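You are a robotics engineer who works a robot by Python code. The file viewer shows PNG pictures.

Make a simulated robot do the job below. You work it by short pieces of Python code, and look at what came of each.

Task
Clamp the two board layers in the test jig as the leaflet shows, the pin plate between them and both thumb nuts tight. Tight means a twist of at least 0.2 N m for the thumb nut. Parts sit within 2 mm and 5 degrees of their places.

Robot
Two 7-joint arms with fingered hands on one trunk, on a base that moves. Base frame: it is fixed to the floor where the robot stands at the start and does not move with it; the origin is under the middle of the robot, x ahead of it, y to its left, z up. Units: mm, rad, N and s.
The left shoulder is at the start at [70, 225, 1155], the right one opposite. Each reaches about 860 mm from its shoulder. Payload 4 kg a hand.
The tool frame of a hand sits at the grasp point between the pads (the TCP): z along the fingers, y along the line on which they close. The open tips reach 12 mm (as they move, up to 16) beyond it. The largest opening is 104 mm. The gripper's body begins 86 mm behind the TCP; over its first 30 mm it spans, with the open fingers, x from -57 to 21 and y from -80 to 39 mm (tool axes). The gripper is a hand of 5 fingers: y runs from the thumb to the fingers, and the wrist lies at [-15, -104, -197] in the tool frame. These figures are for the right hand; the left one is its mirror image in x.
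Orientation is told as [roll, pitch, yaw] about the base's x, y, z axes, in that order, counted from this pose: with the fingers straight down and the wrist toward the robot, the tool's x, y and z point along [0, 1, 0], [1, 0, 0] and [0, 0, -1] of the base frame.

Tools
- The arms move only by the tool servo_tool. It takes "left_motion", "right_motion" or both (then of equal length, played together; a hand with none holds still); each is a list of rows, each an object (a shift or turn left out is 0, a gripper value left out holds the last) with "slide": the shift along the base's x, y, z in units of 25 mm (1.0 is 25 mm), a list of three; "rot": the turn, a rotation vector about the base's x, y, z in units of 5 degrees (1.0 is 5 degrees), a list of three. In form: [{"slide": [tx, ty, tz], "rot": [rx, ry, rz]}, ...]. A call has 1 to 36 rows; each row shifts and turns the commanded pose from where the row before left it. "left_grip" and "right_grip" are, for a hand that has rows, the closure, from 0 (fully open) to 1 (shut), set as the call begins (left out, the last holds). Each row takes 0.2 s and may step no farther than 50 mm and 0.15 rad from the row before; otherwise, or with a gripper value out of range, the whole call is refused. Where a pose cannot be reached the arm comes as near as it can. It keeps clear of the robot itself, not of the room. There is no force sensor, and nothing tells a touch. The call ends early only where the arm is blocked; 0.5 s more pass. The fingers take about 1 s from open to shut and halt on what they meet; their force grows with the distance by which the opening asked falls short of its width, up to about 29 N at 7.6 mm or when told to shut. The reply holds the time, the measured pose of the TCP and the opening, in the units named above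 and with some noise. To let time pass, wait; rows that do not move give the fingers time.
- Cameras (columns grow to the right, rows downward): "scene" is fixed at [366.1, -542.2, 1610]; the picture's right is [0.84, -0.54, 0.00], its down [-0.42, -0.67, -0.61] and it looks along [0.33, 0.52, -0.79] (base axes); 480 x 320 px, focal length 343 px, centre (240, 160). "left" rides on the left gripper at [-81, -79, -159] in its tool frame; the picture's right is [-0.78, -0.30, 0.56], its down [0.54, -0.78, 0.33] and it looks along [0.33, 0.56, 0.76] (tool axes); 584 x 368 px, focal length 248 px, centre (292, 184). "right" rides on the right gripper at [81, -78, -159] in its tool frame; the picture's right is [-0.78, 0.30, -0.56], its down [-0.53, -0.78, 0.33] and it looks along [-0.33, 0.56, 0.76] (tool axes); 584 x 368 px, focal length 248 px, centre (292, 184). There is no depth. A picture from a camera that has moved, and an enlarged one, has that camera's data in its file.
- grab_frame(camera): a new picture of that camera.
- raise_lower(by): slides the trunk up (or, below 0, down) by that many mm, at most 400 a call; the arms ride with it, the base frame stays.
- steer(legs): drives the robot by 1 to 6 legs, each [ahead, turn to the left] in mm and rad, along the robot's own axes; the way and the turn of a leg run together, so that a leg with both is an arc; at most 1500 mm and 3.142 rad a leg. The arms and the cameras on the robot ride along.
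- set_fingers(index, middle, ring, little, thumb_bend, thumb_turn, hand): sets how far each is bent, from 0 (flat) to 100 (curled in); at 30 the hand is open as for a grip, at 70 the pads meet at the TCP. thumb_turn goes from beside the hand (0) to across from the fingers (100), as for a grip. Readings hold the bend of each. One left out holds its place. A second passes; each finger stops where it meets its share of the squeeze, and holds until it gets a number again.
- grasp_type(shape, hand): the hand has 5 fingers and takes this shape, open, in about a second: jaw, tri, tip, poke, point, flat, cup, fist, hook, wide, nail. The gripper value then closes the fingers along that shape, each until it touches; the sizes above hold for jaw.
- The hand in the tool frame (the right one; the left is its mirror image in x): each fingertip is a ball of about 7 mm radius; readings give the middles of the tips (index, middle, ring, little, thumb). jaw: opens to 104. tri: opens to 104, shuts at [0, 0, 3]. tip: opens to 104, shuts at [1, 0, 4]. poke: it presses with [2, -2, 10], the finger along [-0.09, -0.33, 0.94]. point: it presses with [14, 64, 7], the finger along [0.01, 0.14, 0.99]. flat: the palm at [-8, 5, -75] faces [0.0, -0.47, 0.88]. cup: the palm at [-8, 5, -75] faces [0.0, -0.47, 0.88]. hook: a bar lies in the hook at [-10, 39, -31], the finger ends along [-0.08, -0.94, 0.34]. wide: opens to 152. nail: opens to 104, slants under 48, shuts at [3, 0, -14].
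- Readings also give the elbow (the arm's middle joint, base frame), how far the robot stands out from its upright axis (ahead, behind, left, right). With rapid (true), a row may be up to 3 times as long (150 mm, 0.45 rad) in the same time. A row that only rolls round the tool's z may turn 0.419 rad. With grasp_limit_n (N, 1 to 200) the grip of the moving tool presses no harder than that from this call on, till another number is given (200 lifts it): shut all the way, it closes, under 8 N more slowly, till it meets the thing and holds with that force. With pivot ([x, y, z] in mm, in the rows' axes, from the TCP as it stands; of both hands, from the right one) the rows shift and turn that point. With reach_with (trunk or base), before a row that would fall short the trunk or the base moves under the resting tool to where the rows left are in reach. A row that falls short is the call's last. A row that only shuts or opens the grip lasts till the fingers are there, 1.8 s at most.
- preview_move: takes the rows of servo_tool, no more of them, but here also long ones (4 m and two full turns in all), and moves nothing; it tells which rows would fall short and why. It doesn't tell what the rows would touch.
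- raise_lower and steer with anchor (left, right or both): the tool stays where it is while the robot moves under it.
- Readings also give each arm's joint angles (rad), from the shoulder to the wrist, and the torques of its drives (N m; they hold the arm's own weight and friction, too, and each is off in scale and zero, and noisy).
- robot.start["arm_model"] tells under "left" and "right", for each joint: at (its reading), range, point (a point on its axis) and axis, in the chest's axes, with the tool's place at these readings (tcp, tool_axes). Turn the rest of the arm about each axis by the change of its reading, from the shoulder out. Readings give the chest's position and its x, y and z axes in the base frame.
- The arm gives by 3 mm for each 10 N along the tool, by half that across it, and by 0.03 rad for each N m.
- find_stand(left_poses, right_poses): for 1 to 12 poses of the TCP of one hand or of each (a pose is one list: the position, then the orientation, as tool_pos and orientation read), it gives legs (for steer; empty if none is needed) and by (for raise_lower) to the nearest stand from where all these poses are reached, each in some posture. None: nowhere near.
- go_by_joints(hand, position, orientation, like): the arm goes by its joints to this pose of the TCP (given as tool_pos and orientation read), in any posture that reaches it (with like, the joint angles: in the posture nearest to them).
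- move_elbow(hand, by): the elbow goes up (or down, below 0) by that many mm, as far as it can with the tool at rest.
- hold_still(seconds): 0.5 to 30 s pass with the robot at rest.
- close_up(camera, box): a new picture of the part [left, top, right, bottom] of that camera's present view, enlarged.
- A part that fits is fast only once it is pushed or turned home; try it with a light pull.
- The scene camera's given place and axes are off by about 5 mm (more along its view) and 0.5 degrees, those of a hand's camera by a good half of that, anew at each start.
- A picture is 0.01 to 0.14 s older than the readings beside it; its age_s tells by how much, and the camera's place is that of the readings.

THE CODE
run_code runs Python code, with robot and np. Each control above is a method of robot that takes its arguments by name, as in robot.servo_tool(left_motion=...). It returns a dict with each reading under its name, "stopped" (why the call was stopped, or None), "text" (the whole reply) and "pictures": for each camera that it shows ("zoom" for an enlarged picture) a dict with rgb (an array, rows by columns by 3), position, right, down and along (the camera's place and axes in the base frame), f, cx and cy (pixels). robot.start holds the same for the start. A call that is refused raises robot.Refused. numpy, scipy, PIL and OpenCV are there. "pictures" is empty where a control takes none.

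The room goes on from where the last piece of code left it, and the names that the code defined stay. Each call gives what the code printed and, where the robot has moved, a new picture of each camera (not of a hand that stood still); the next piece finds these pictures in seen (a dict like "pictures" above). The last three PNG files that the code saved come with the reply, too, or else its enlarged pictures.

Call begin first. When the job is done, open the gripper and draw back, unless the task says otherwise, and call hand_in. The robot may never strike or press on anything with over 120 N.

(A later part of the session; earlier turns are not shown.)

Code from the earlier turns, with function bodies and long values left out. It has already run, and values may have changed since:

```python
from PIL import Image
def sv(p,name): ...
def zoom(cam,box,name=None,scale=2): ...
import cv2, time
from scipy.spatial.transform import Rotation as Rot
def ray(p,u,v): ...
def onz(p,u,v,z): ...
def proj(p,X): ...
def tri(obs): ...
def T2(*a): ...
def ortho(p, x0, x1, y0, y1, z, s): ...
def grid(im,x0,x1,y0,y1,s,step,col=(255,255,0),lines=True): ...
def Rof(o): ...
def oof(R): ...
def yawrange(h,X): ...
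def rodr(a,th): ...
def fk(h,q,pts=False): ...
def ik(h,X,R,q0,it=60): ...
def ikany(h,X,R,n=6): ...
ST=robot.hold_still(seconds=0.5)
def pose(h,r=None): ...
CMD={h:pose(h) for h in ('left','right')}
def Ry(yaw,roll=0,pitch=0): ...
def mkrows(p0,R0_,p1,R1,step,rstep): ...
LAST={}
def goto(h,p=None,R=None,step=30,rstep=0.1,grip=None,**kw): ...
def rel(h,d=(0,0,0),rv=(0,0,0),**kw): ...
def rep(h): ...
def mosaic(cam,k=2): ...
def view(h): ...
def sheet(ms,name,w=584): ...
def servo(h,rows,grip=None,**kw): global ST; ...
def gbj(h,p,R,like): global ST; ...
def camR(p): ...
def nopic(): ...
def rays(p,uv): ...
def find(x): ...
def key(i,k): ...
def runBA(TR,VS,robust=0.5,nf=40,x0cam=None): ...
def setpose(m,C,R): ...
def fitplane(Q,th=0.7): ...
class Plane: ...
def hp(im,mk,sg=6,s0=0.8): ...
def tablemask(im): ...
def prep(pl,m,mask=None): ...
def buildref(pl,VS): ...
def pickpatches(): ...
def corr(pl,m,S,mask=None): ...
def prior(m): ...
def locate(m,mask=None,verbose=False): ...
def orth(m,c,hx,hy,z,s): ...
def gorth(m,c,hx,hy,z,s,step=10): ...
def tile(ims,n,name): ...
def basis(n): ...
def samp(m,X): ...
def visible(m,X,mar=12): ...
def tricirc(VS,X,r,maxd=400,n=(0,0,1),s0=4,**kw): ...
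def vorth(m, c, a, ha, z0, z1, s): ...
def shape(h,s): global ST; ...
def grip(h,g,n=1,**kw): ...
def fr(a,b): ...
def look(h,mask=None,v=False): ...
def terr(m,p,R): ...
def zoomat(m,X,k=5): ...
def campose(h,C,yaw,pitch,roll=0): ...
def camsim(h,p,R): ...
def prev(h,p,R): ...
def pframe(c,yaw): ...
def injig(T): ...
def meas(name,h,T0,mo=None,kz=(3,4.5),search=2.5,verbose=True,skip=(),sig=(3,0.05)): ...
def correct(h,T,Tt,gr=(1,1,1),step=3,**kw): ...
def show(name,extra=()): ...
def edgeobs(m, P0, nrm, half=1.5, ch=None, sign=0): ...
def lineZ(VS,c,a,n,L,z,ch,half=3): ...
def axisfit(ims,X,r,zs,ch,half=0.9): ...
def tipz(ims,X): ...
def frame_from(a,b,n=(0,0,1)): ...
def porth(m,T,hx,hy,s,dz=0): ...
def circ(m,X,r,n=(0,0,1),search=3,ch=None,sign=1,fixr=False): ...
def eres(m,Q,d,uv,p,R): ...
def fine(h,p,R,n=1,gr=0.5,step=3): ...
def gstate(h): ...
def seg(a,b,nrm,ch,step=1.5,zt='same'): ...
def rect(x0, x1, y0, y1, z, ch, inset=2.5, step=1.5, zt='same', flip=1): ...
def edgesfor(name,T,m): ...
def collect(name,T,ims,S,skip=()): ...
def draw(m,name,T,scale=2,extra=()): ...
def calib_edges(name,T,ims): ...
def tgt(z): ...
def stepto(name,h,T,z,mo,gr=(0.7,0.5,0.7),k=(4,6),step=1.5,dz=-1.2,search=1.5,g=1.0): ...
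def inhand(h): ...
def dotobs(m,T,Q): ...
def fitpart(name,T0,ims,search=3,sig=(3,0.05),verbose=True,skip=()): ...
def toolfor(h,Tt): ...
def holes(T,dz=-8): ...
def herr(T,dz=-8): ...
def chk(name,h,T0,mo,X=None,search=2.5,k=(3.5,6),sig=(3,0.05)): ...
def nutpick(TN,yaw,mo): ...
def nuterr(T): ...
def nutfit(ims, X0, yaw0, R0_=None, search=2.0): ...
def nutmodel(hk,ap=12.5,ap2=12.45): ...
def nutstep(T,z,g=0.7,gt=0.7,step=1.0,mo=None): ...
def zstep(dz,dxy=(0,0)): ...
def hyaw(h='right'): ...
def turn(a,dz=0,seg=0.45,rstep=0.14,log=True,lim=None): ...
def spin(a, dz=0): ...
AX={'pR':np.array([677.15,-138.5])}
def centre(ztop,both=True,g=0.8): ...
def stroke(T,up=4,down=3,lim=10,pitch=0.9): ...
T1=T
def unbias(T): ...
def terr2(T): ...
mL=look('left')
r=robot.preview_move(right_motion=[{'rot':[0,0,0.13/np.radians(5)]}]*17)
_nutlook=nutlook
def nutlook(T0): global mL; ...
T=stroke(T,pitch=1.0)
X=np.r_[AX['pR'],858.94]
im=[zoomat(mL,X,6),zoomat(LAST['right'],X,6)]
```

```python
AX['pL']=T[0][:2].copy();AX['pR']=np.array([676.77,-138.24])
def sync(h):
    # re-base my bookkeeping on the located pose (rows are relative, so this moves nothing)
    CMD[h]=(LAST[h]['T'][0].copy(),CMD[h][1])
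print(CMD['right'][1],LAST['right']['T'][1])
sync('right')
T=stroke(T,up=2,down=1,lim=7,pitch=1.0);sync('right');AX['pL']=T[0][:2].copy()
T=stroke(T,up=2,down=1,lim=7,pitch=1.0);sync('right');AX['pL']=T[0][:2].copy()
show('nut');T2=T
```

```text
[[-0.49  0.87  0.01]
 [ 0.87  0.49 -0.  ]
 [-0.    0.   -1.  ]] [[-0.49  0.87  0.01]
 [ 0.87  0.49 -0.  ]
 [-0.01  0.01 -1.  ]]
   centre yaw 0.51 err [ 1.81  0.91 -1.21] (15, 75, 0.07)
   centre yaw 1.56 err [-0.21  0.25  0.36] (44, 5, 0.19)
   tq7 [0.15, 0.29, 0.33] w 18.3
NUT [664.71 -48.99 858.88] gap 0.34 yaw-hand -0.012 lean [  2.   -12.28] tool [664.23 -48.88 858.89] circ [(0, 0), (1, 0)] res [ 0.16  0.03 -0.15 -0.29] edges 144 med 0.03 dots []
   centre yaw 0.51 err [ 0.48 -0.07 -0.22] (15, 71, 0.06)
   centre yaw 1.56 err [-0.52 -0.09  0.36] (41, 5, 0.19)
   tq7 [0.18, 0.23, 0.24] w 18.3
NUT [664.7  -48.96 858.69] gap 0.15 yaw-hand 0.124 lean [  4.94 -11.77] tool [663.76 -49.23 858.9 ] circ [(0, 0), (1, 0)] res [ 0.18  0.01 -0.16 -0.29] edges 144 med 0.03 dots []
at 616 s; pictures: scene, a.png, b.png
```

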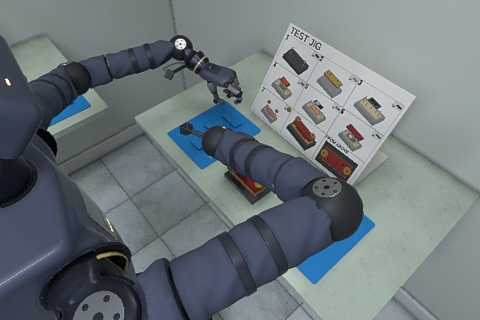

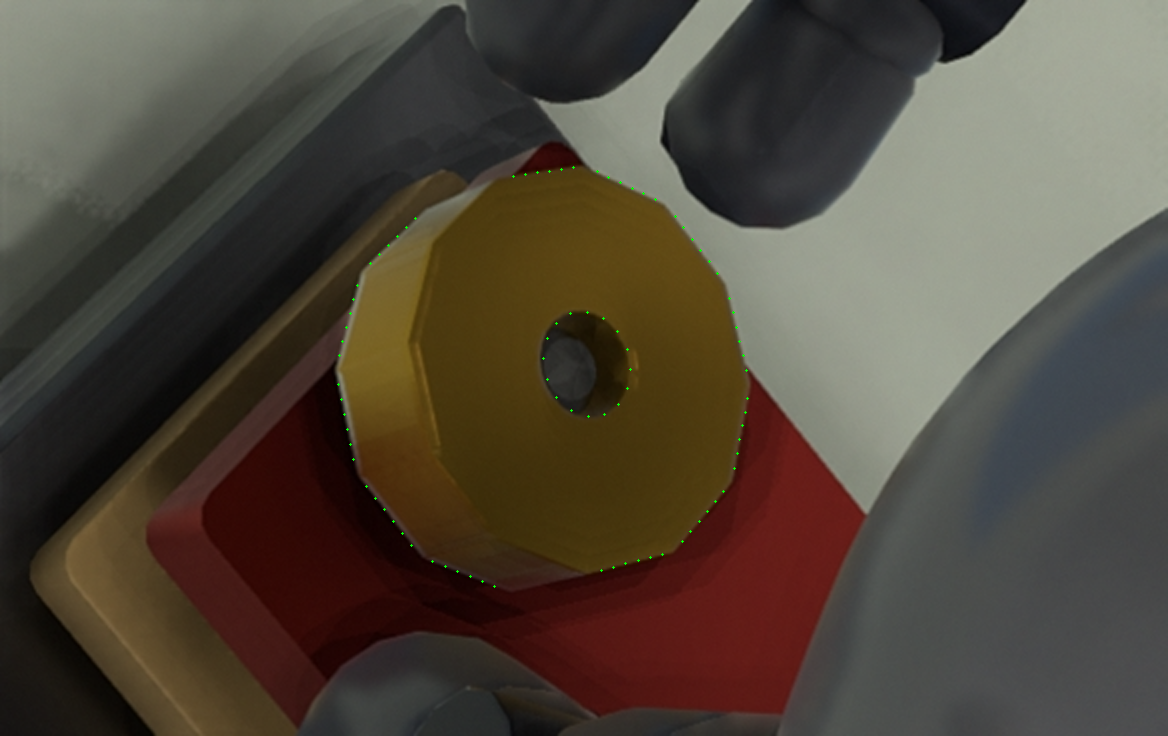

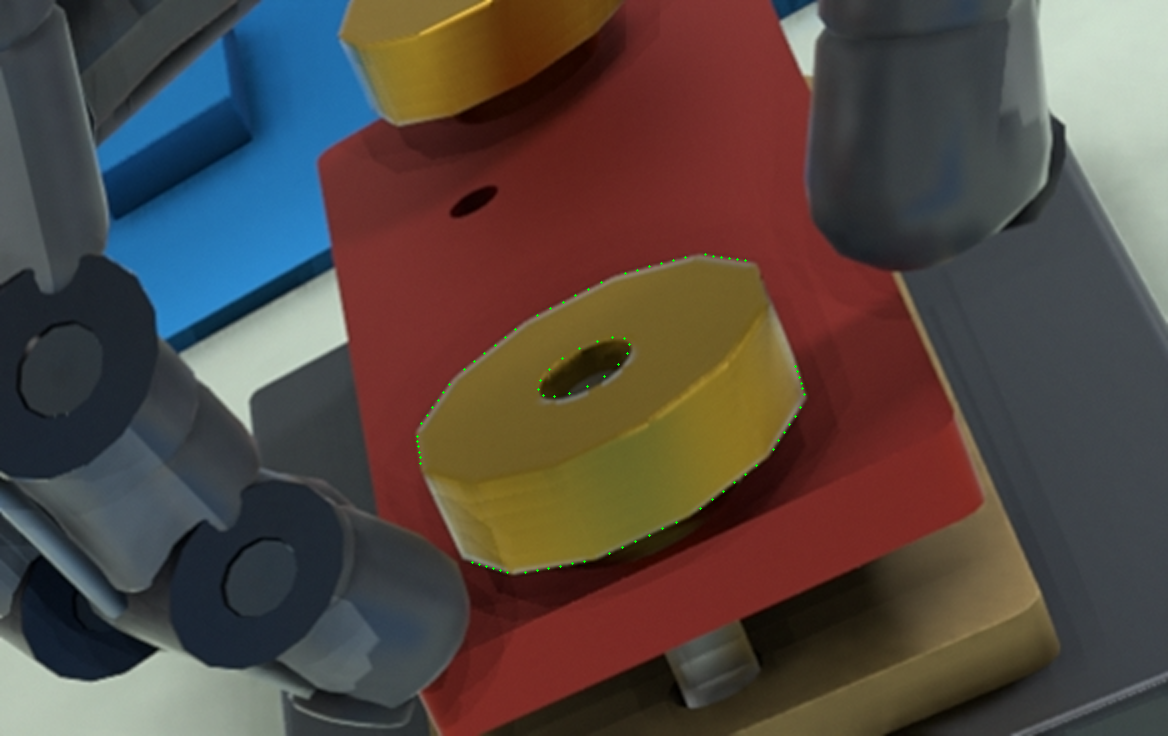

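```python
rel('right',[0,0,32],step=10)
p=CMD['right'][0];goto('right',[AX['pR'][0],AX['pR'][1],p[2]],None,step=25)
PK='pR'
goto('right',np.r_[AX[PK],876],None,step=8)
T=nutlook(T1);AX[PK]=T[0][:2].copy();sync('right')
goto('right',np.r_[AX[PK],864],None,step=5)
m=look('right');print(m['T'][0]);sync('right')
goto('right',np.r_[AX[PK],859.3],None,step=3)
T=stroke(T,up=2,down=1,lim=7,pitch=1.0);sync('right');AX[PK]=T[0][:2].copy()
T=stroke(T,up=2,down=1,lim=7,pitch=1.0);sync('right');AX[PK]=T[0][:2].copy()
show('nut');T1=T
```

```text
NUT [ 676.81 -138.33  859.  ] gap 0.46 yaw-hand -0.086 lean [  6.05 -27.35] tool [ 678.71 -138.61  876.06] circ [(0, 0), (1, 0)] res [ 0.2   0.05 -0.17 -0.16] edges 138 med 0.04 dots []
[ 676.45 -138.31  863.39]
   centre yaw 0.51 err [-0.2  -0.46 -0.55] (31, 68, 0.07)
   centre yaw 1.56 err [-0.2   0.12 -0.63] (44, 21, 0.12)
   tq7 [0.14, 0.2, 0.04] w 18.6
NUT [ 676.76 -138.28  858.81] gap 0.27 yaw-hand -0.006 lean [  5.22 -28.79] tool [ 675.98 -138.51  858.47] circ [(0, 0)] res [0.22 0.07] edges 144 med 0.04 dots []
   centre yaw 0.51 err [ 0.81  0.26 -0.01] (31, 69, 0.07)
   centre yaw 1.56 err [-0.97  1.01 -0.3 ] (42, 20, 0.11)
   tq7 [0.32, 0.36, 0.31] w 17.9
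NUT [ 676.74 -138.24  858.61] gap 0.07 yaw-hand 0.159 lean [  5.67 -28.83] tool [ 676.18 -136.78  858.58] circ [(0, 0), (1, 0)] res [ 0.2   0.03 -0.06 -0.19] edges 143 med 0.03 dots []
at 642 s; pictures: scene, right, a.png, b.png
```

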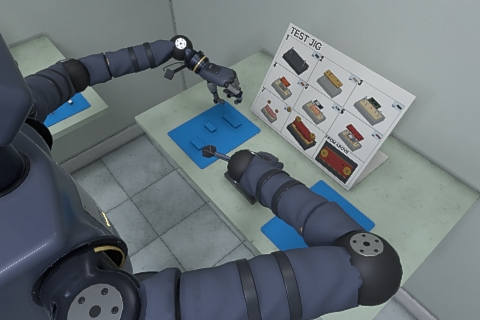

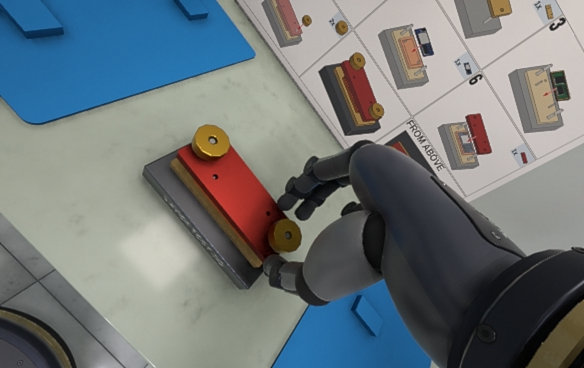

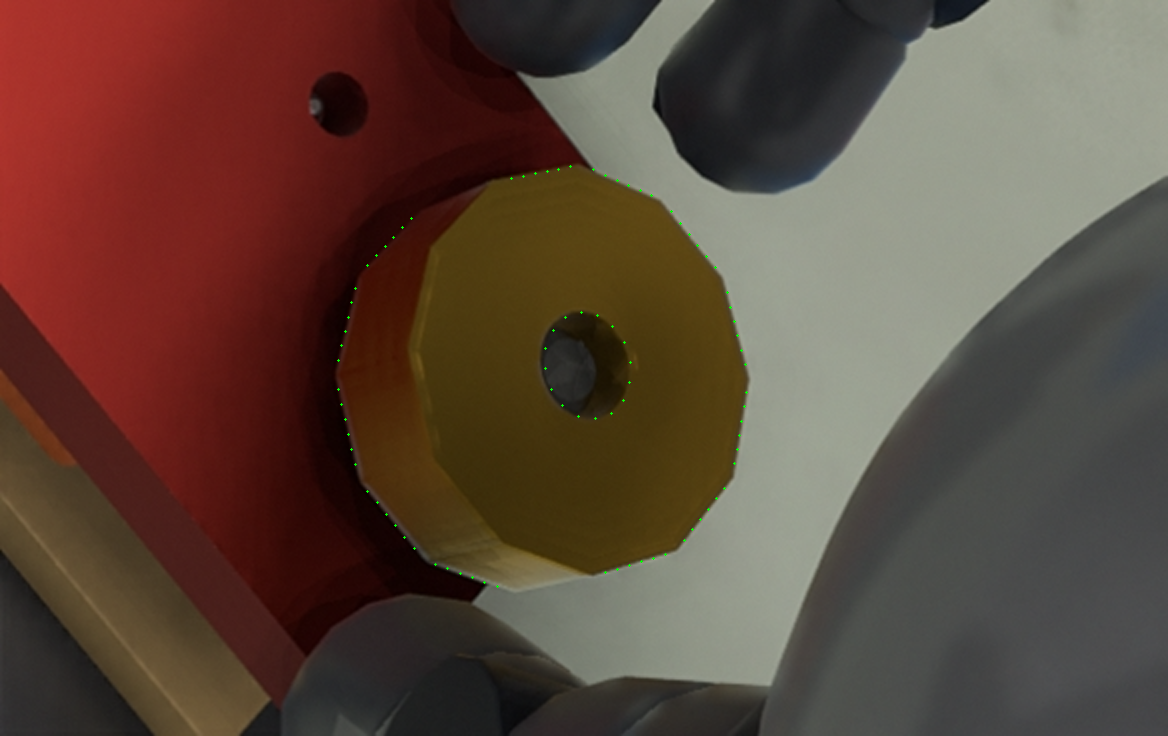

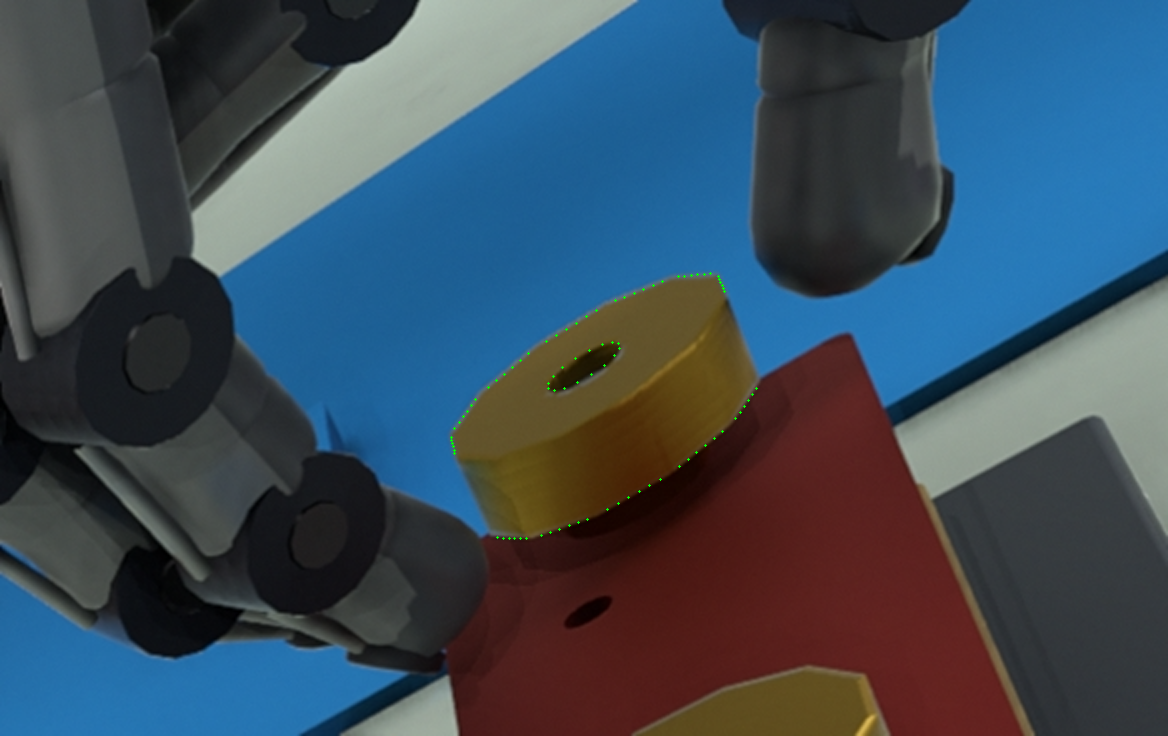

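```python
J2=(AX['pL']+AX['pR'])/2;d=AX['pL']-AX['pR'];AJ2=np.arctan2(d[1],d[0])-np.pi/2;print(J2,AJ2,np.linalg.norm(d))
def jortho(m,z,c,a,hw=60,hl=90,s=5):
    us=np.arange(hw,-hw,-1/s);vs=np.arange(hl,-hl,-1/s)
    U,V=np.meshgrid(us,vs,indexing='ij')
    X=np.stack([c[0]+U*np.cos(a)-V*np.sin(a),c[1]+U*np.sin(a)+V*np.cos(a),0*U+z],-1)
    uv=proj(m,X.reshape(-1,3)).reshape(U.shape+(2,)).astype(np.float32)-0.5
    im=cv2.remap(np.asarray(m['rgb']).astype(np.uint8),uv[...,0],uv[...,1],cv2.INTER_CUBIC)
    for u in range(-50,51,10): cv2.line(im,(0,int((hw-u)*s)),(12,int((hw-u)*s)),(255,255,0),1);cv2.putText(im,str(u),(14,int((hw-u)*s)+4),0,0.4,(255,255,0))
    for v in range(-80,81,10): cv2.line(im,(int((hl-v)*s),0),(int((hl-v)*s),12),(255,255,0),1);cv2.putText(im,str(v),(int((hl-v)*s)-8,24),0,0.4,(255,255,0))
    return im
Image.fromarray(jortho(LAST['right'],820.5,J2,AJ2)).save('a.png');Image.fromarray(jortho(mL,820.5,J2,AJ2)).save('b.png')
```

```text
[670.72 -93.6 ] 0.13398534479557767 90.08632596102248
at 642 s; pictures: a.png, b.png
```

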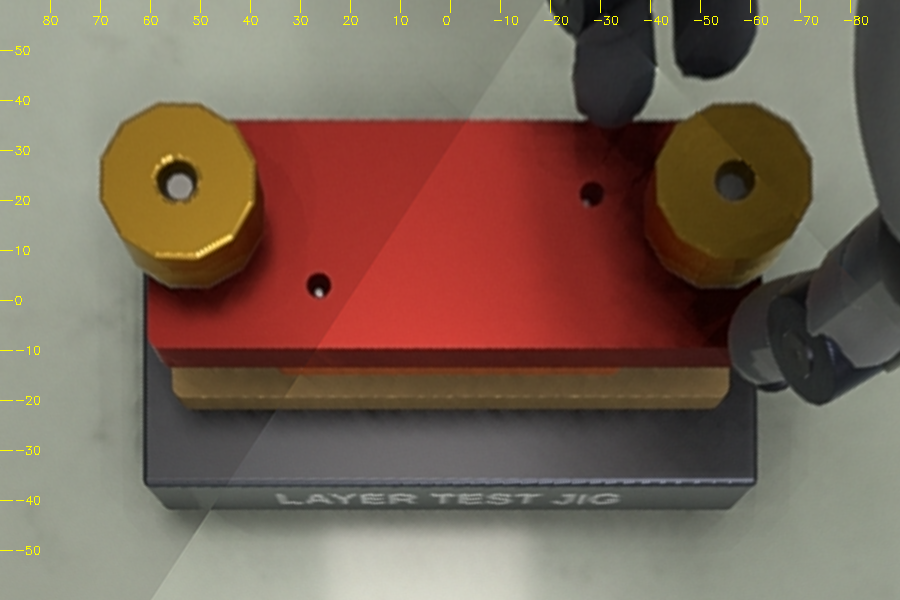

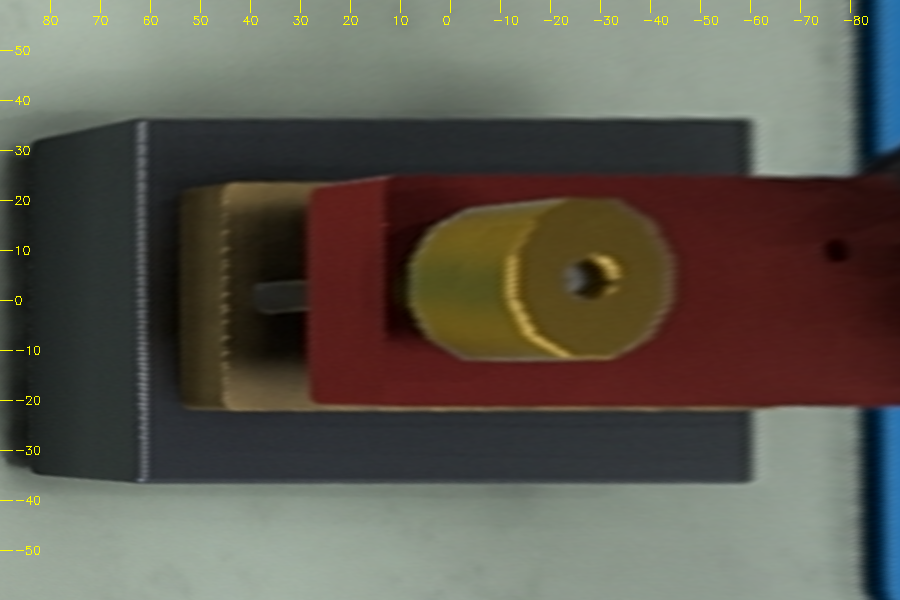

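```python
spin(np.pi/2)
print('right yaw',hyaw())
uj2=np.array([np.cos(AJ2),np.sin(AJ2),0]);vj2=np.array([-np.sin(AJ2),np.cos(AJ2),0])
RSL=Rof([-0.52,0,AJ2]);PSL=np.r_[J2,820.0]+54*vj2
print(RSL)
mL=look('left');sync('left')
goto('left',[700,110,925],None,step=20)
pre=PSL-80*RSL[:,2]
print(prev('left',pre,RSL)[:400])
r=robot.preview_move(left_motion=mkrows(*CMD['left'],pre,RSL,40,0.14)+mkrows(pre,RSL,PSL,RSL,40,0.14));print(r['text'][:400])
```

```text
right yaw 2.085592653589787
[[-0.12  0.99  0.07]
 [ 0.86  0.13 -0.49]
 [-0.5  -0.   -0.87]]
every row is in reach
left fingertips at the last pose, as now bent (base frame): [[683.0, 9.0, 902.0], [650.0, 30.0, 926.0], [645.0, 48.0, 926.0], [642.0, 61.0, 925.0], [631.0, 2.0, 904.0]]
every row is in reach
left fingertips at the last pose, as now bent (base frame): [[689.0, -30.0, 833.0], [655.0, -9.0, 857.0], [650.0, 9.0, 857.0], [647.0, 22.0, 856.0], [636.0, -37.0, 835.0]]
at 645 s; pictures: scene, right, left, 2205_zoom.png, 2206_zoom.png, 2207_zoom.png
```

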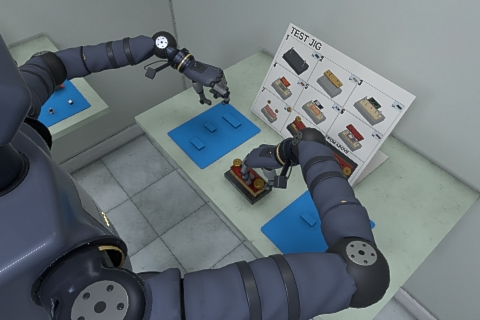

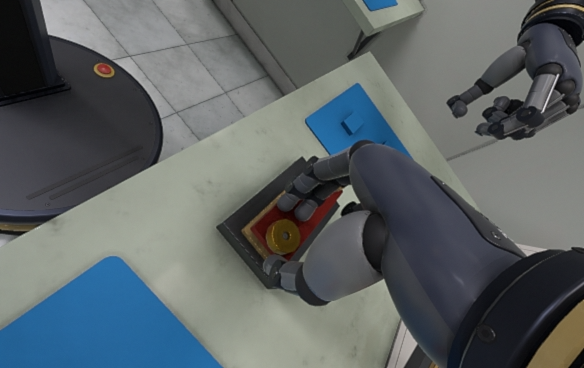

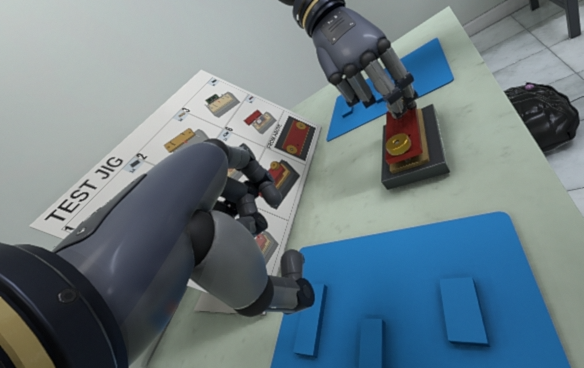

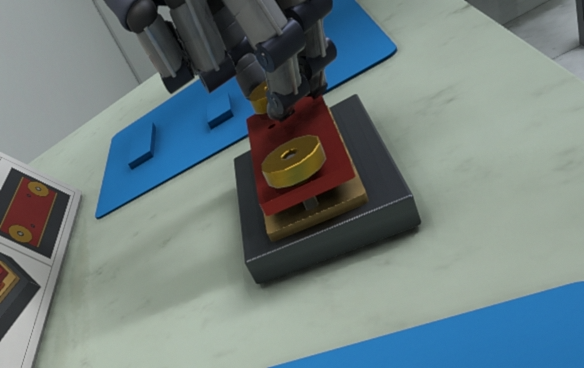

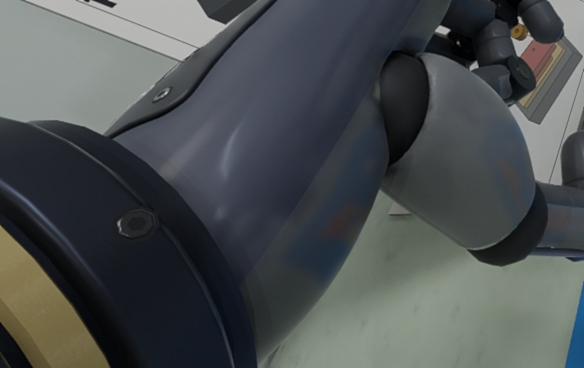

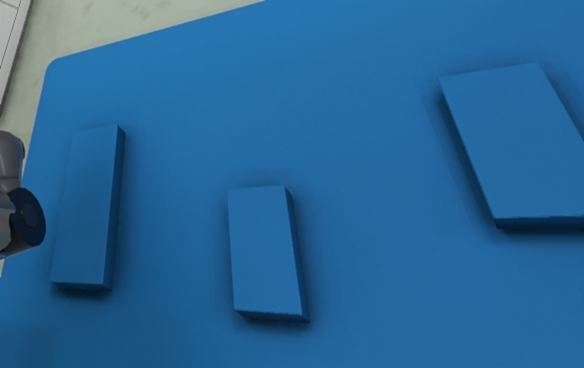

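```python
goto('left',pre+[0,40,25],RSL,step=20,rstep=0.1)
shape('left','tip');gstate('left')
grip('left',0.3,grasp_limit_n=200);gstate('left');print(np.array(ST['left_fingertips']))
grip('left',0.1);gstate('left');print(np.array(ST['left_fingertips']))
goto('left',pre,RSL,step=12)
m=look('left');print(m['T'][0],pre,m['loc']);nopic()
```

```text
w 99.4 idx [ 0.2 57.8  2.4] mid [  9.   -3.7 -46.4] th [ -2.1 -59.1   2.2] [30.0, 93.0, 95.0, 96.0, 33.0, 96.0] tq [8.78, 5.58, 8.29, 3.16, -0.47, 0.88, 0.03]
w 71.1 idx [ 0.  42.7  3.9] mid [  9.   -3.7 -46.4] th [ -0.5 -44.9   2.8] [42.0, 93.0, 95.0, 96.0, 42.0, 100.0] tq [8.7, 5.0, 8.37, 3.14, -0.44, 0.87, 0.02]
[[  0.   42.7   3.9]
 [  9.   -3.7 -46.4]
 [ 24.6  -7.3 -55. ]
 [ 35.9  -8.  -61.8]
 [ -0.5 -44.9   2.8]]
w 95.7 idx [-0.2 53.6  4.3] mid [  9.   -3.7 -46.4] th [  0.1 -53.2   3.7] [33.0, 93.0, 95.0, 96.0, 33.0, 98.0] tq [8.93, 4.89, 8.45, 3.13, -0.44, 0.87, -0.04]
[[ -0.2  53.6   4.3]
 [  9.   -3.7 -46.4]
 [ 24.6  -7.3 -55. ]
 [ 35.9  -8.  -61.8]
 [  0.1 -53.2   3.7]]
[657.68  -0.17 890.88] [658.2   -0.69 889.43] (44, 73, 0.09)
at 652 s; pictures: scene, left, z.png
```

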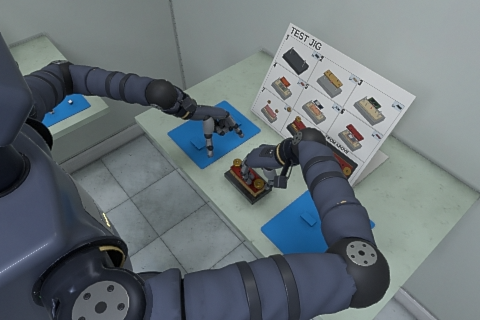

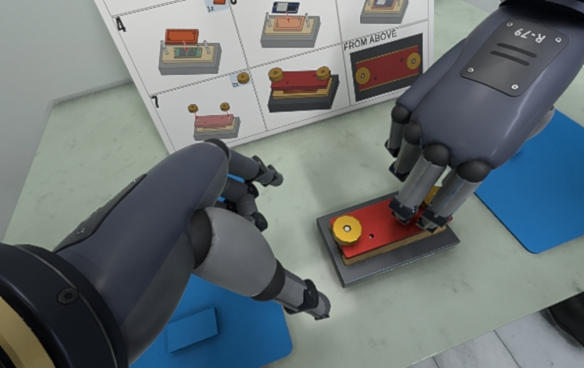

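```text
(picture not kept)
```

```python
PSL=np.r_[J2,816.8]+52*vj2
sync('left')
goto('left',PSL-25*RSL[:,2],RSL,step=10)
fine('left',PSL-12*RSL[:,2],RSL,step=4)
m=fine('left',PSL,RSL,step=3)
a=zoomat(m,PSL,2.2);Image.fromarray(draw(a,None,None,extra=[PSL+36.5*uj2+3.5*RSL[:,2],PSL-36.5*uj2+3.5*RSL[:,2]])).save('a.png')
```

```text
fine (30, 34, 0.14) remaining [-0.06  0.73  0.78] [4.64 1.72 6.62]
fine (30, 33, 0.16) remaining [ 0.2  -0.65 -0.44] [ 4.15  2.   -2.1 ]
at 656 s; pictures: scene, left, a.png
```

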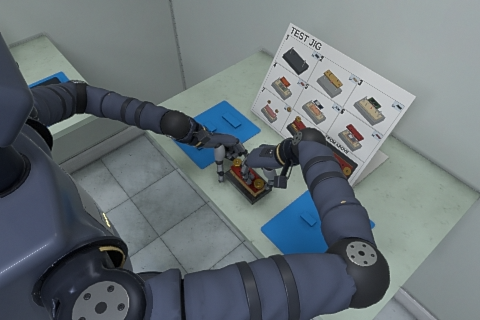

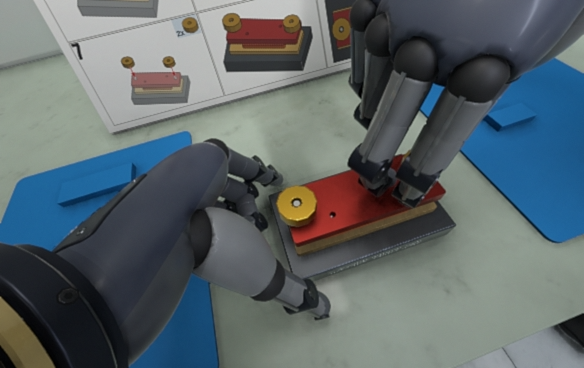

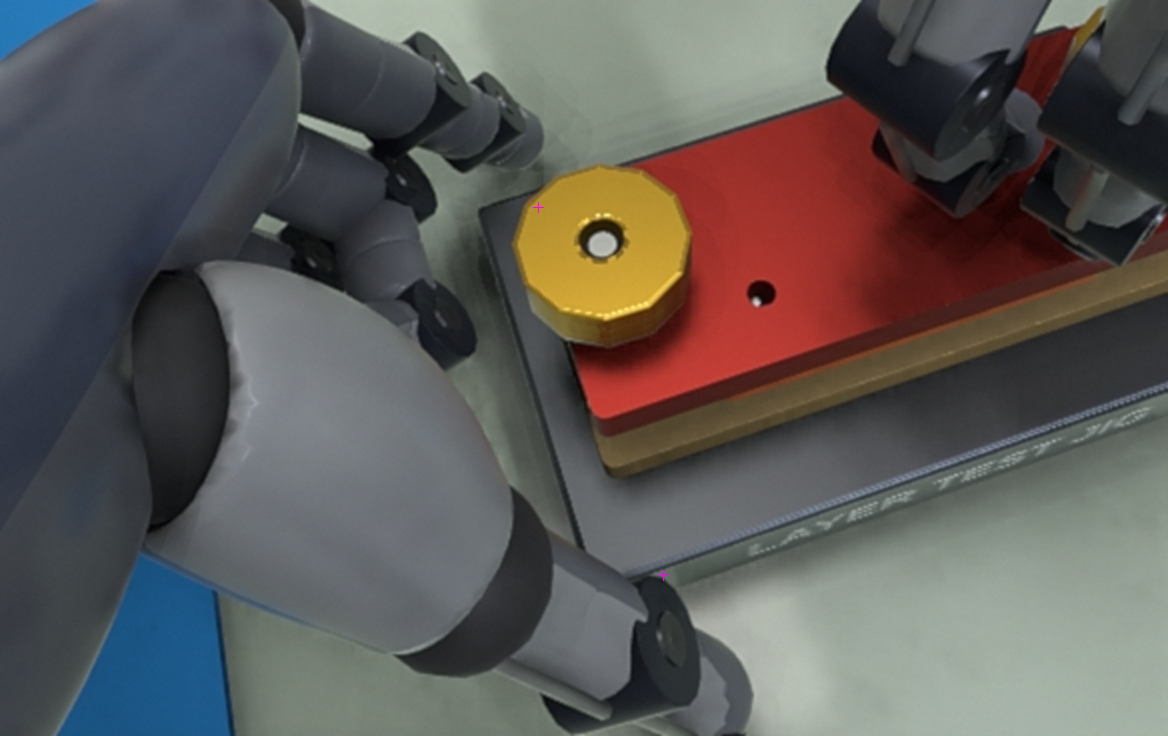

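```python
grip('left',1.0,grasp_limit_n=18);servo('left',[{'slide':[0,0,0]}]*3);gstate('left')
def fitnut(T0,ims,search=1.2,sig=(2,0.005),span=0.0):
    best=None
    for dy in (np.arange(-span,span+1e-6,0.087) if span else [0]):
        Tn=(T0[0].copy(),Rot.from_euler('z',Rot.from_matrix(T0[1]).as_euler('xyz')[2]+dy).as_matrix())
        Tn=fitpart('nut',Tn,ims,search=search,sig=sig,verbose=False)
        co,eo=LAST['fit'];sc=sum((np.abs(eres(*e[:4],*Tn))<0.1).sum() for e in eo)+8*len(co)
        if best is None or sc>best[0]: best=(sc,Tn)
    Tn=fitpart('nut',best[1],ims,search=0.6,sig=sig,verbose=False);return Tn
def nyaw(T): return Rot.from_matrix(T[1]).as_euler('xyz')[2]
mL=look('left');mR=look('right');print(mL['T'][0],mL['loc'],mR['T'][0],mR['loc'])
iL=zoomat(mL,T2[0],6);iR=zoomat(mR,T1[0],6)
TL=fitnut(T2,[iL],sig=(0.7,0.005));print('L',TL[0],nyaw(TL),nyaw(T2),LAST['q'])
TRn=fitnut(T1,[iR],sig=(0.7,0.005));print('R',TRn[0],nyaw(TRn),nyaw(T1),LAST['q'])
Image.fromarray(draw(zoomat(mL,PSL,2.2),'nut',TL)).save('a.png');Image.fromarray(draw(iR,'nut',TRn)).save('b.png')
```

```text
w 69.8 idx [ 0.3 39.4  4. ] mid [  9.2  -3.4 -58.1] th [  0.5 -43.1   2.6] [44.0, 100.0, 100.0, 100.0, 42.0, 100.0] tq [9.24, 3.02, 7.18, 5.38, -0.33, 0.72, -0.05]
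[664.31 -41.22 817.12] (29, 34, 0.15) [ 676.59 -137.35  858.76] (22, 0, 0.31)
L [664.78 -48.93 858.68] 0.11593646058211265 0.11553379698549138 circ [(0, 0)] res [-0.02 -0.09] edges 72 med 0.04 dots []
R [ 676.81 -138.34  858.82] 0.6727112621318991 0.6734338836737159 circ [(0, 0)] res [ 0.19 -0.03] edges 72 med 0.02 dots []
at 659 s; pictures: scene, left, a.png, b.png
```

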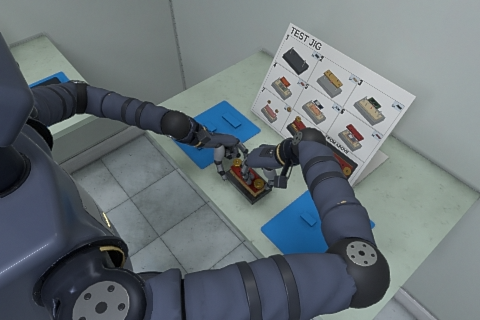

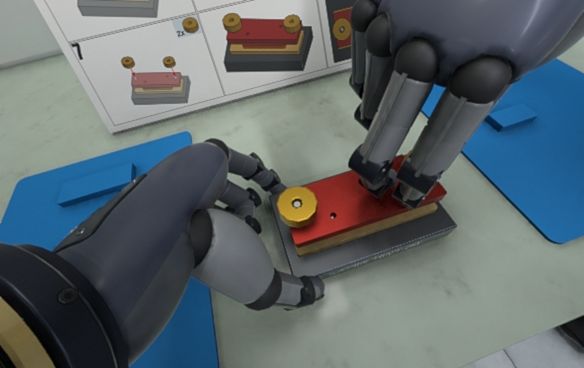

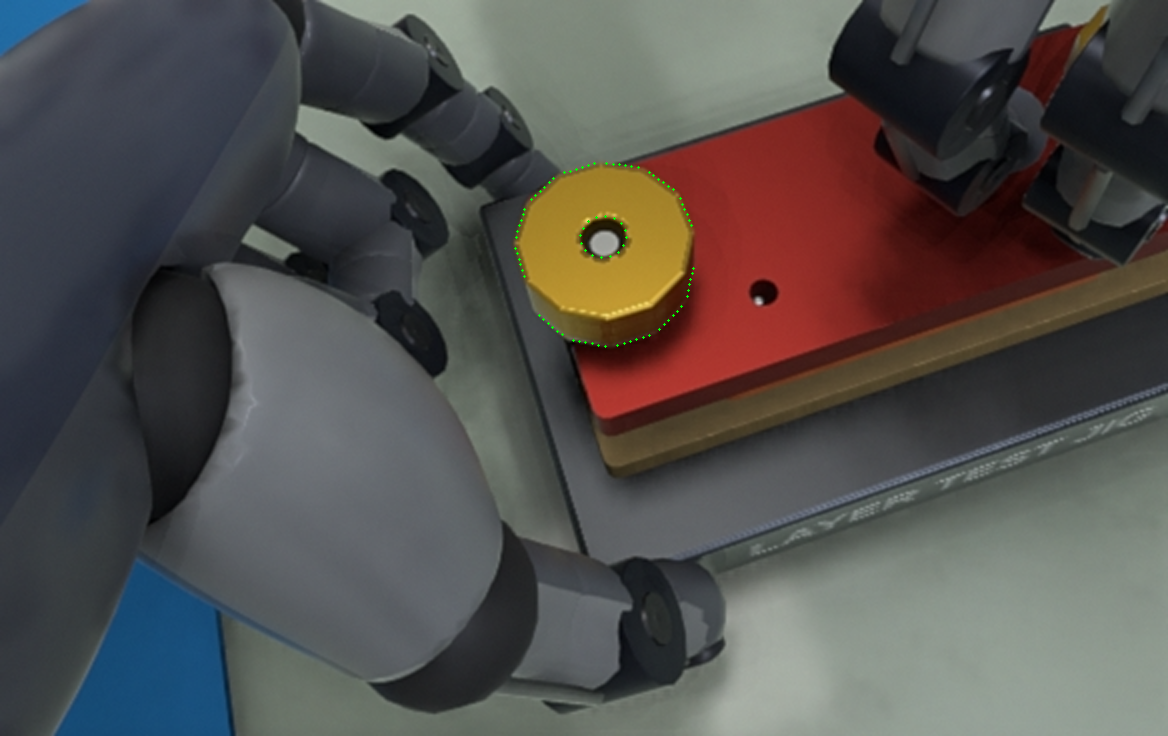

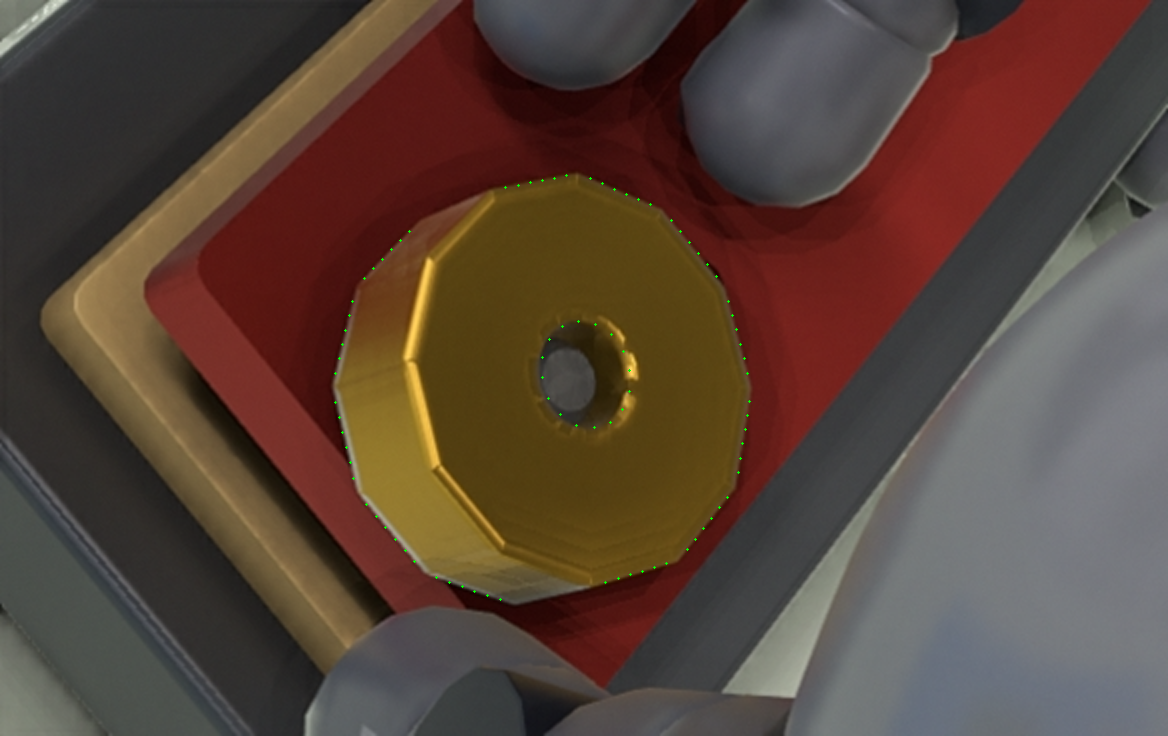

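```python
AM=robot.start['arm_model']
print({k:(v if k!='joints' else v[:1]) for k,v in AM['right'].items()} if isinstance(AM['right'],dict) else AM['right'])
```

```text
{'at': [-0.10821, 2.17957, 0.33877, 2.01428, 1.79996, -0.94911, 0.70058], 'range': [[-1.15192, 2.96706], [-0.40143, 2.56563], [-2.56563, 2.56563], [0.03491, 2.51327], [-2.86234, 2.86234], [-2.00713, 2.00713], [-3.00197, 3.00197]], 'point': [[69.8, -154.9, 0.1], [69.8, -224.9, 0.1], [75.9, -306.1, 56.4], [109.5, -491.8, 191.1], [202.9, -453.0, 193.8], [381.5, -342.6, 174.6], [414.6, -342.6, 130.7]], 'axis': [[0.0, -1.0, 0.0001], [-0.9942, 0.0, 0.1078], [0.0616, -0.8203, 0.5686], [-0.247, 0.5394, 0.805], [0.847, 0.5237, -0.091], [0.5145, -0.7646, 0.3881], [0.602, -0.0002, -0.7985]], 'slides': [False, False, False, False, False, False, False], 'tcp': [486.0, -327.7, -22.6], 'tool_axes': [[0.0003, 1.0, 0.0], [1.0, -0.0003, 0.0003], [0.0003, 0.0, -1.0]]}
at 659 s; pictures: none, as the robot has not moved
```

```python
def jac(h,q=None,st=None):
    st=st or ST;A=AM[h];q=np.array(st[h+'_joint angles']) if q is None else q
    R=np.eye(3);t=np.zeros(3);ax=[];pt=[]
    for i in range(7):
        a=np.array(A['axis'][i]);p=np.array(A['point'][i])
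        ax.append(R@a);pt.append(R@p+t)
        Ri=Rot.from_rotvec(a*(q[i]-A['at'][i])).as_matrix()
        t=R@(p-Ri@p)+t;R=R@Ri
    tcp=R@np.array(A['tcp'])+t
    C=np.array(st['chest axes']).T;c=np.array(st['chest position'])
    Jm=np.array([np.r_[C@np.cross(ax[i],(tcp-pt[i])/1000),C@ax[i]] for i in range(7)])
    return Jm,C@tcp+c
def tqavg(h,n=4):
    global ST
    v=[ST[h+'_joint torques']]
    for i in range(n):
        ST=robot.hold_still(seconds=0.5);v.append(ST[h+'_joint torques'])
    return np.mean(v,0)
WS=np.array([0.3,0.3,0.3,0.3,0.04,0.04,0.04])
def wrench(h,dtau):
    Jm,_=jac(h);pri=np.array([10,10,10,0.15,0.15,2.0])
    A=np.vstack([Jm/WS[:,None],np.diag(1/pri)]);w=np.linalg.lstsq(A,np.r_[dtau/WS,np.zeros(6)],rcond=None)[0]
    return w,np.sqrt(np.diag(np.linalg.inv(A.T@A)))
print(jac('right')[1],pose('right')[0]);print(jac('right')[0]);print(wrench('right',np.zeros(7))[1])
def tyaw(m): R=m['T'][1];return np.arctan2(R[1,1],R[0,1])
def wrapf(a): return (a+np.pi/12)%(np.pi/6)-np.pi/12
LOG=[]
def probe(h,Tn,tag='',guess=0.0):
    m=look(h);im=zoomat(m,Tn[0],6)
    y0=nyaw(Tn);T0=(Tn[0],Rot.from_euler('z',y0+guess).as_matrix())
    Tq=fitnut(T0,[im],sig=(0.5,0.005),span=0.087)
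    Tq=(np.r_[Tq[0][:2],Tn[0][2]],Tq[1])
    tau=tqavg(h,3);q=m['T'][1].T@(Tq[0]-m['T'][0])
    d=dict(tag=tag,cy=hyaw(h),ty=tyaw(m),ny=nyaw(Tq),tau=tau,J=jac(h)[0],p=Tq[0],tool=m['T'][0],w=ST[h+'_width'],tips=np.array(ST[h+'_fingertips']))
    LOG.append(d);LAST['im1']=(im,Tq)
    print('%s cmd %.3f lag %.4f nut %.3f dnut %.3f nutpos %s tool %s w %.1f tau %s'%(tag,d['cy'],d['ty']-d['cy'],d['ny'],(d['ny']-y0+np.pi)%(2*np.pi)-np.pi,Tq[0][:2],m['T'][0],d['w'],tau))
    return Tq
def gripnut(h,Tn,yaw_near,force,ztcp=858.4):
    y=yaw_near+wrapf(nyaw(Tn)-yaw_near)
    goto(h,None,Ry(y+0.05),rstep=0.12)
    m=look(h);sync(h);e=np.r_[Tn[0][:2],ztcp]-m['T'][0];print('centring',e)
    goto(h,CMD[h][0]+0.8*e,Ry(y),step=2,rstep=0.05)
    Tn=probe(h,Tn,'open')
    grip(h,1.0,grasp_limit_n=force);servo(h,[{'slide':[0,0,0]}]*2)
    return probe(h,Tn,'shut')
TRn=(np.r_[AX['pR'],858.6],TRn[1])
TRn=gripnut('right',TRn,2.2,20)
for i in range(4):
    rel('right',rv=[0,0,-0.12],rstep=0.04);TRn=probe('right',TRn,'t%d'%i,-0.08)
Image.fromarray(draw(LAST['im1'][0],'nut',LAST['im1'][1])).save('a.png')
```

```text
[ 674.62 -136.86  860.15] [ 676.4 -136.6  858. ]
[[ 0.29  0.04  0.42  0.14 -0.99  0.  ]
 [ 0.24 -0.41 -0.01 -0.08 -0.01 -1.  ]
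 [ 0.13  0.25  0.37  0.92 -0.39 -0.07]
 [-0.39  0.12  0.04  0.15  0.18  0.97]
 [-0.15  0.1   0.09  0.41  0.88 -0.23]
 [ 0.14  0.17  0.03  0.68 -0.47 -0.56]
 [-0.04 -0.01  0.01 -0.29  0.53 -0.8 ]]
[0.63 0.54 0.52 0.11 0.13 0.08]
centring [-0.04 -1.15 -1.22]
open cmd 2.244 lag 0.0057 nut 0.666 dnut -0.007 nutpos [ 676.74 -138.34] tool [ 676.18 -138.13  858.72] w 35.6 tau [20.16  0.01  9.1  -0.52  0.38  0.1   0.17]
shut cmd 2.244 lag 0.0057 nut 0.666 dnut 0.000 nutpos [ 676.74 -138.12] tool [ 676.32 -138.18  858.46] w 14.0 tau [20.53 -1.06  9.61 -0.39  0.51  0.24  0.18]
t0 cmd 2.124 lag 0.0042 nut 0.606 dnut -0.060 nutpos [ 676.82 -138.12] tool [ 676.59 -138.08  858.28] w 14.5 tau [20.46 -0.98  9.52 -0.7   0.34  0.39  0.17]
t1 cmd 2.004 lag 0.0006 nut 0.438 dnut -0.168 nutpos [ 676.8  -138.15] tool [ 676.69 -138.02  858.51] w 13.0 tau [20.98  0.05 10.57 -0.91  0.26  0.49  0.15]
t2 cmd 1.884 lag 0.0059 nut 0.276 dnut -0.162 nutpos [ 676.78 -138.29] tool [ 676.83 -138.3   858.74] w 13.0 tau [19.91 -0.26  9.7  -0.97  0.15  0.44  0.18]
t3 cmd 1.764 lag 0.0044 nut 0.203 dnut -0.072 nutpos [ 676.86 -138.13] tool [ 676.7  -138.21  858.63] w 12.9 tau [20.15 -0.04 10.48 -0.85  0.22  0.47  0.21]
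at 675 s; pictures: scene, right, a.png
```

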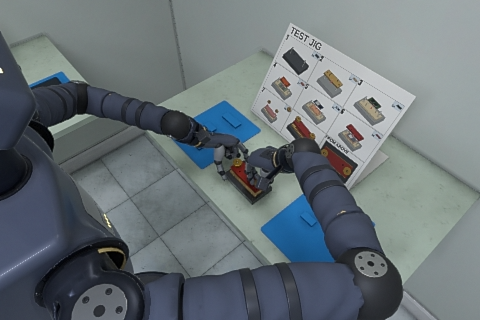

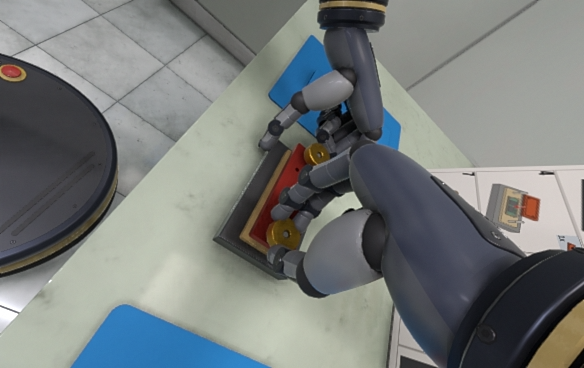

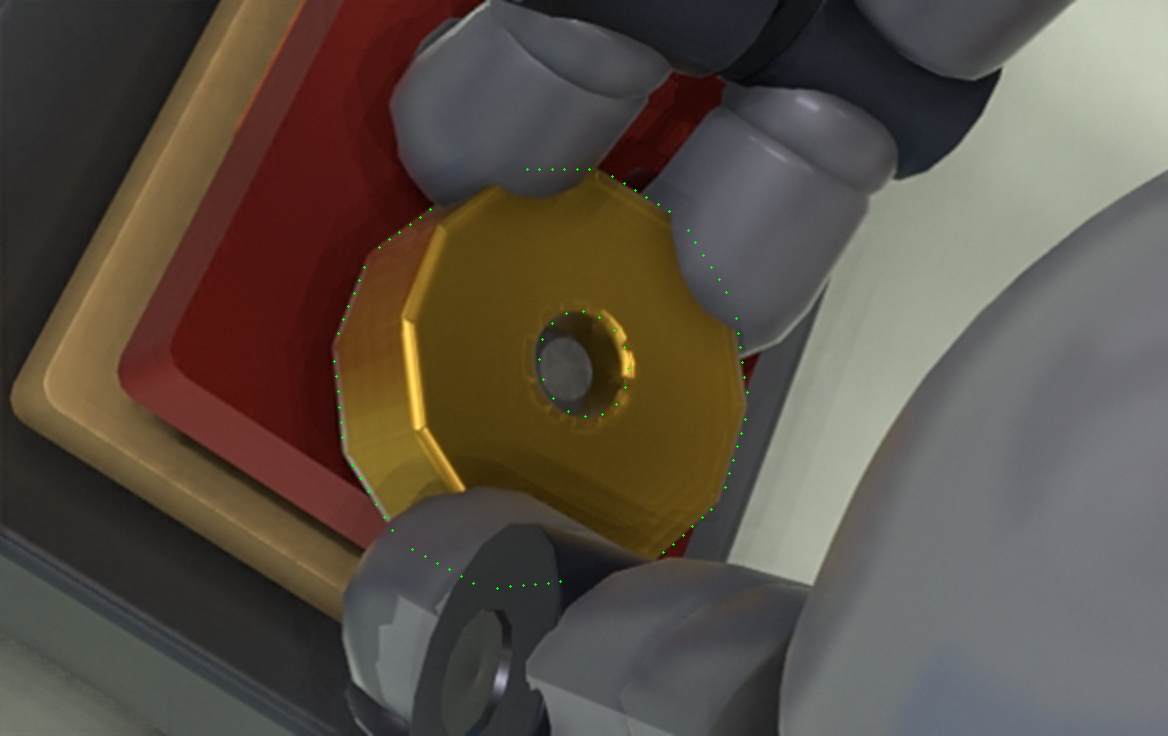

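```python
for i in range(4,10):
    rel('right',rv=[0,0,-0.12],rstep=0.04);TRn=probe('right',TRn,'t%d'%i,-0.08)
Image.fromarray(draw(LAST['im1'][0],'nut',LAST['im1'][1])).save('a.png')
mL=look('left');iL=zoomat(mL,TL[0],6);TL=fitnut(TL,[iL],sig=(0.7,0.005));print('L',TL[0],nyaw(TL))
```

```text
t4 cmd 1.644 lag 0.0037 nut -0.045 dnut -0.249 nutpos [ 676.83 -138.16] tool [ 677.2  -138.01  858.31] w 13.4 tau [17.46  0.39  7.46 -0.62 -0.01  0.1   0.16]
t5 cmd 1.524 lag 0.0037 nut -0.039 dnut 0.006 nutpos [ 676.91 -138.07] tool [ 676.1  -138.07  858.21] w 13.5 tau [17.96 -0.62  8.52 -1.21 -0.09  0.44  0.12]
t6 cmd 1.404 lag 0.0086 nut -0.066 dnut -0.026 nutpos [ 676.96 -138.17] tool [ 676.35 -137.71  858.37] w 14.2 tau [18.52 -0.79  8.38 -1.15 -0.04  0.37  0.18]
t7 cmd 1.284 lag 0.0083 nut -0.232 dnut -0.166 nutpos [ 676.91 -138.14] tool [ 676.84 -138.39  858.04] w 14.7 tau [16.95 -1.75  7.29 -0.08  0.15  0.23  0.31]
t8 cmd 1.164 lag 0.0052 nut -0.315 dnut -0.083 nutpos [ 676.91 -138.12] tool [ 676.94 -138.4   858.18] w 14.7 tau [17.2  -1.1   8.15 -0.79 -0.06  0.38  0.26]
t9 cmd 1.044 lag 0.0002 nut -0.478 dnut -0.163 nutpos [ 676.95 -138.08] tool [ 676.99 -138.15  858.26] w 13.8 tau [17.44 -1.15  8.31 -1.   -0.21  0.34  0.24]
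L [664.74 -48.9  858.75] 0.11587180098495317
at 691 s; pictures: scene, right, a.png
```

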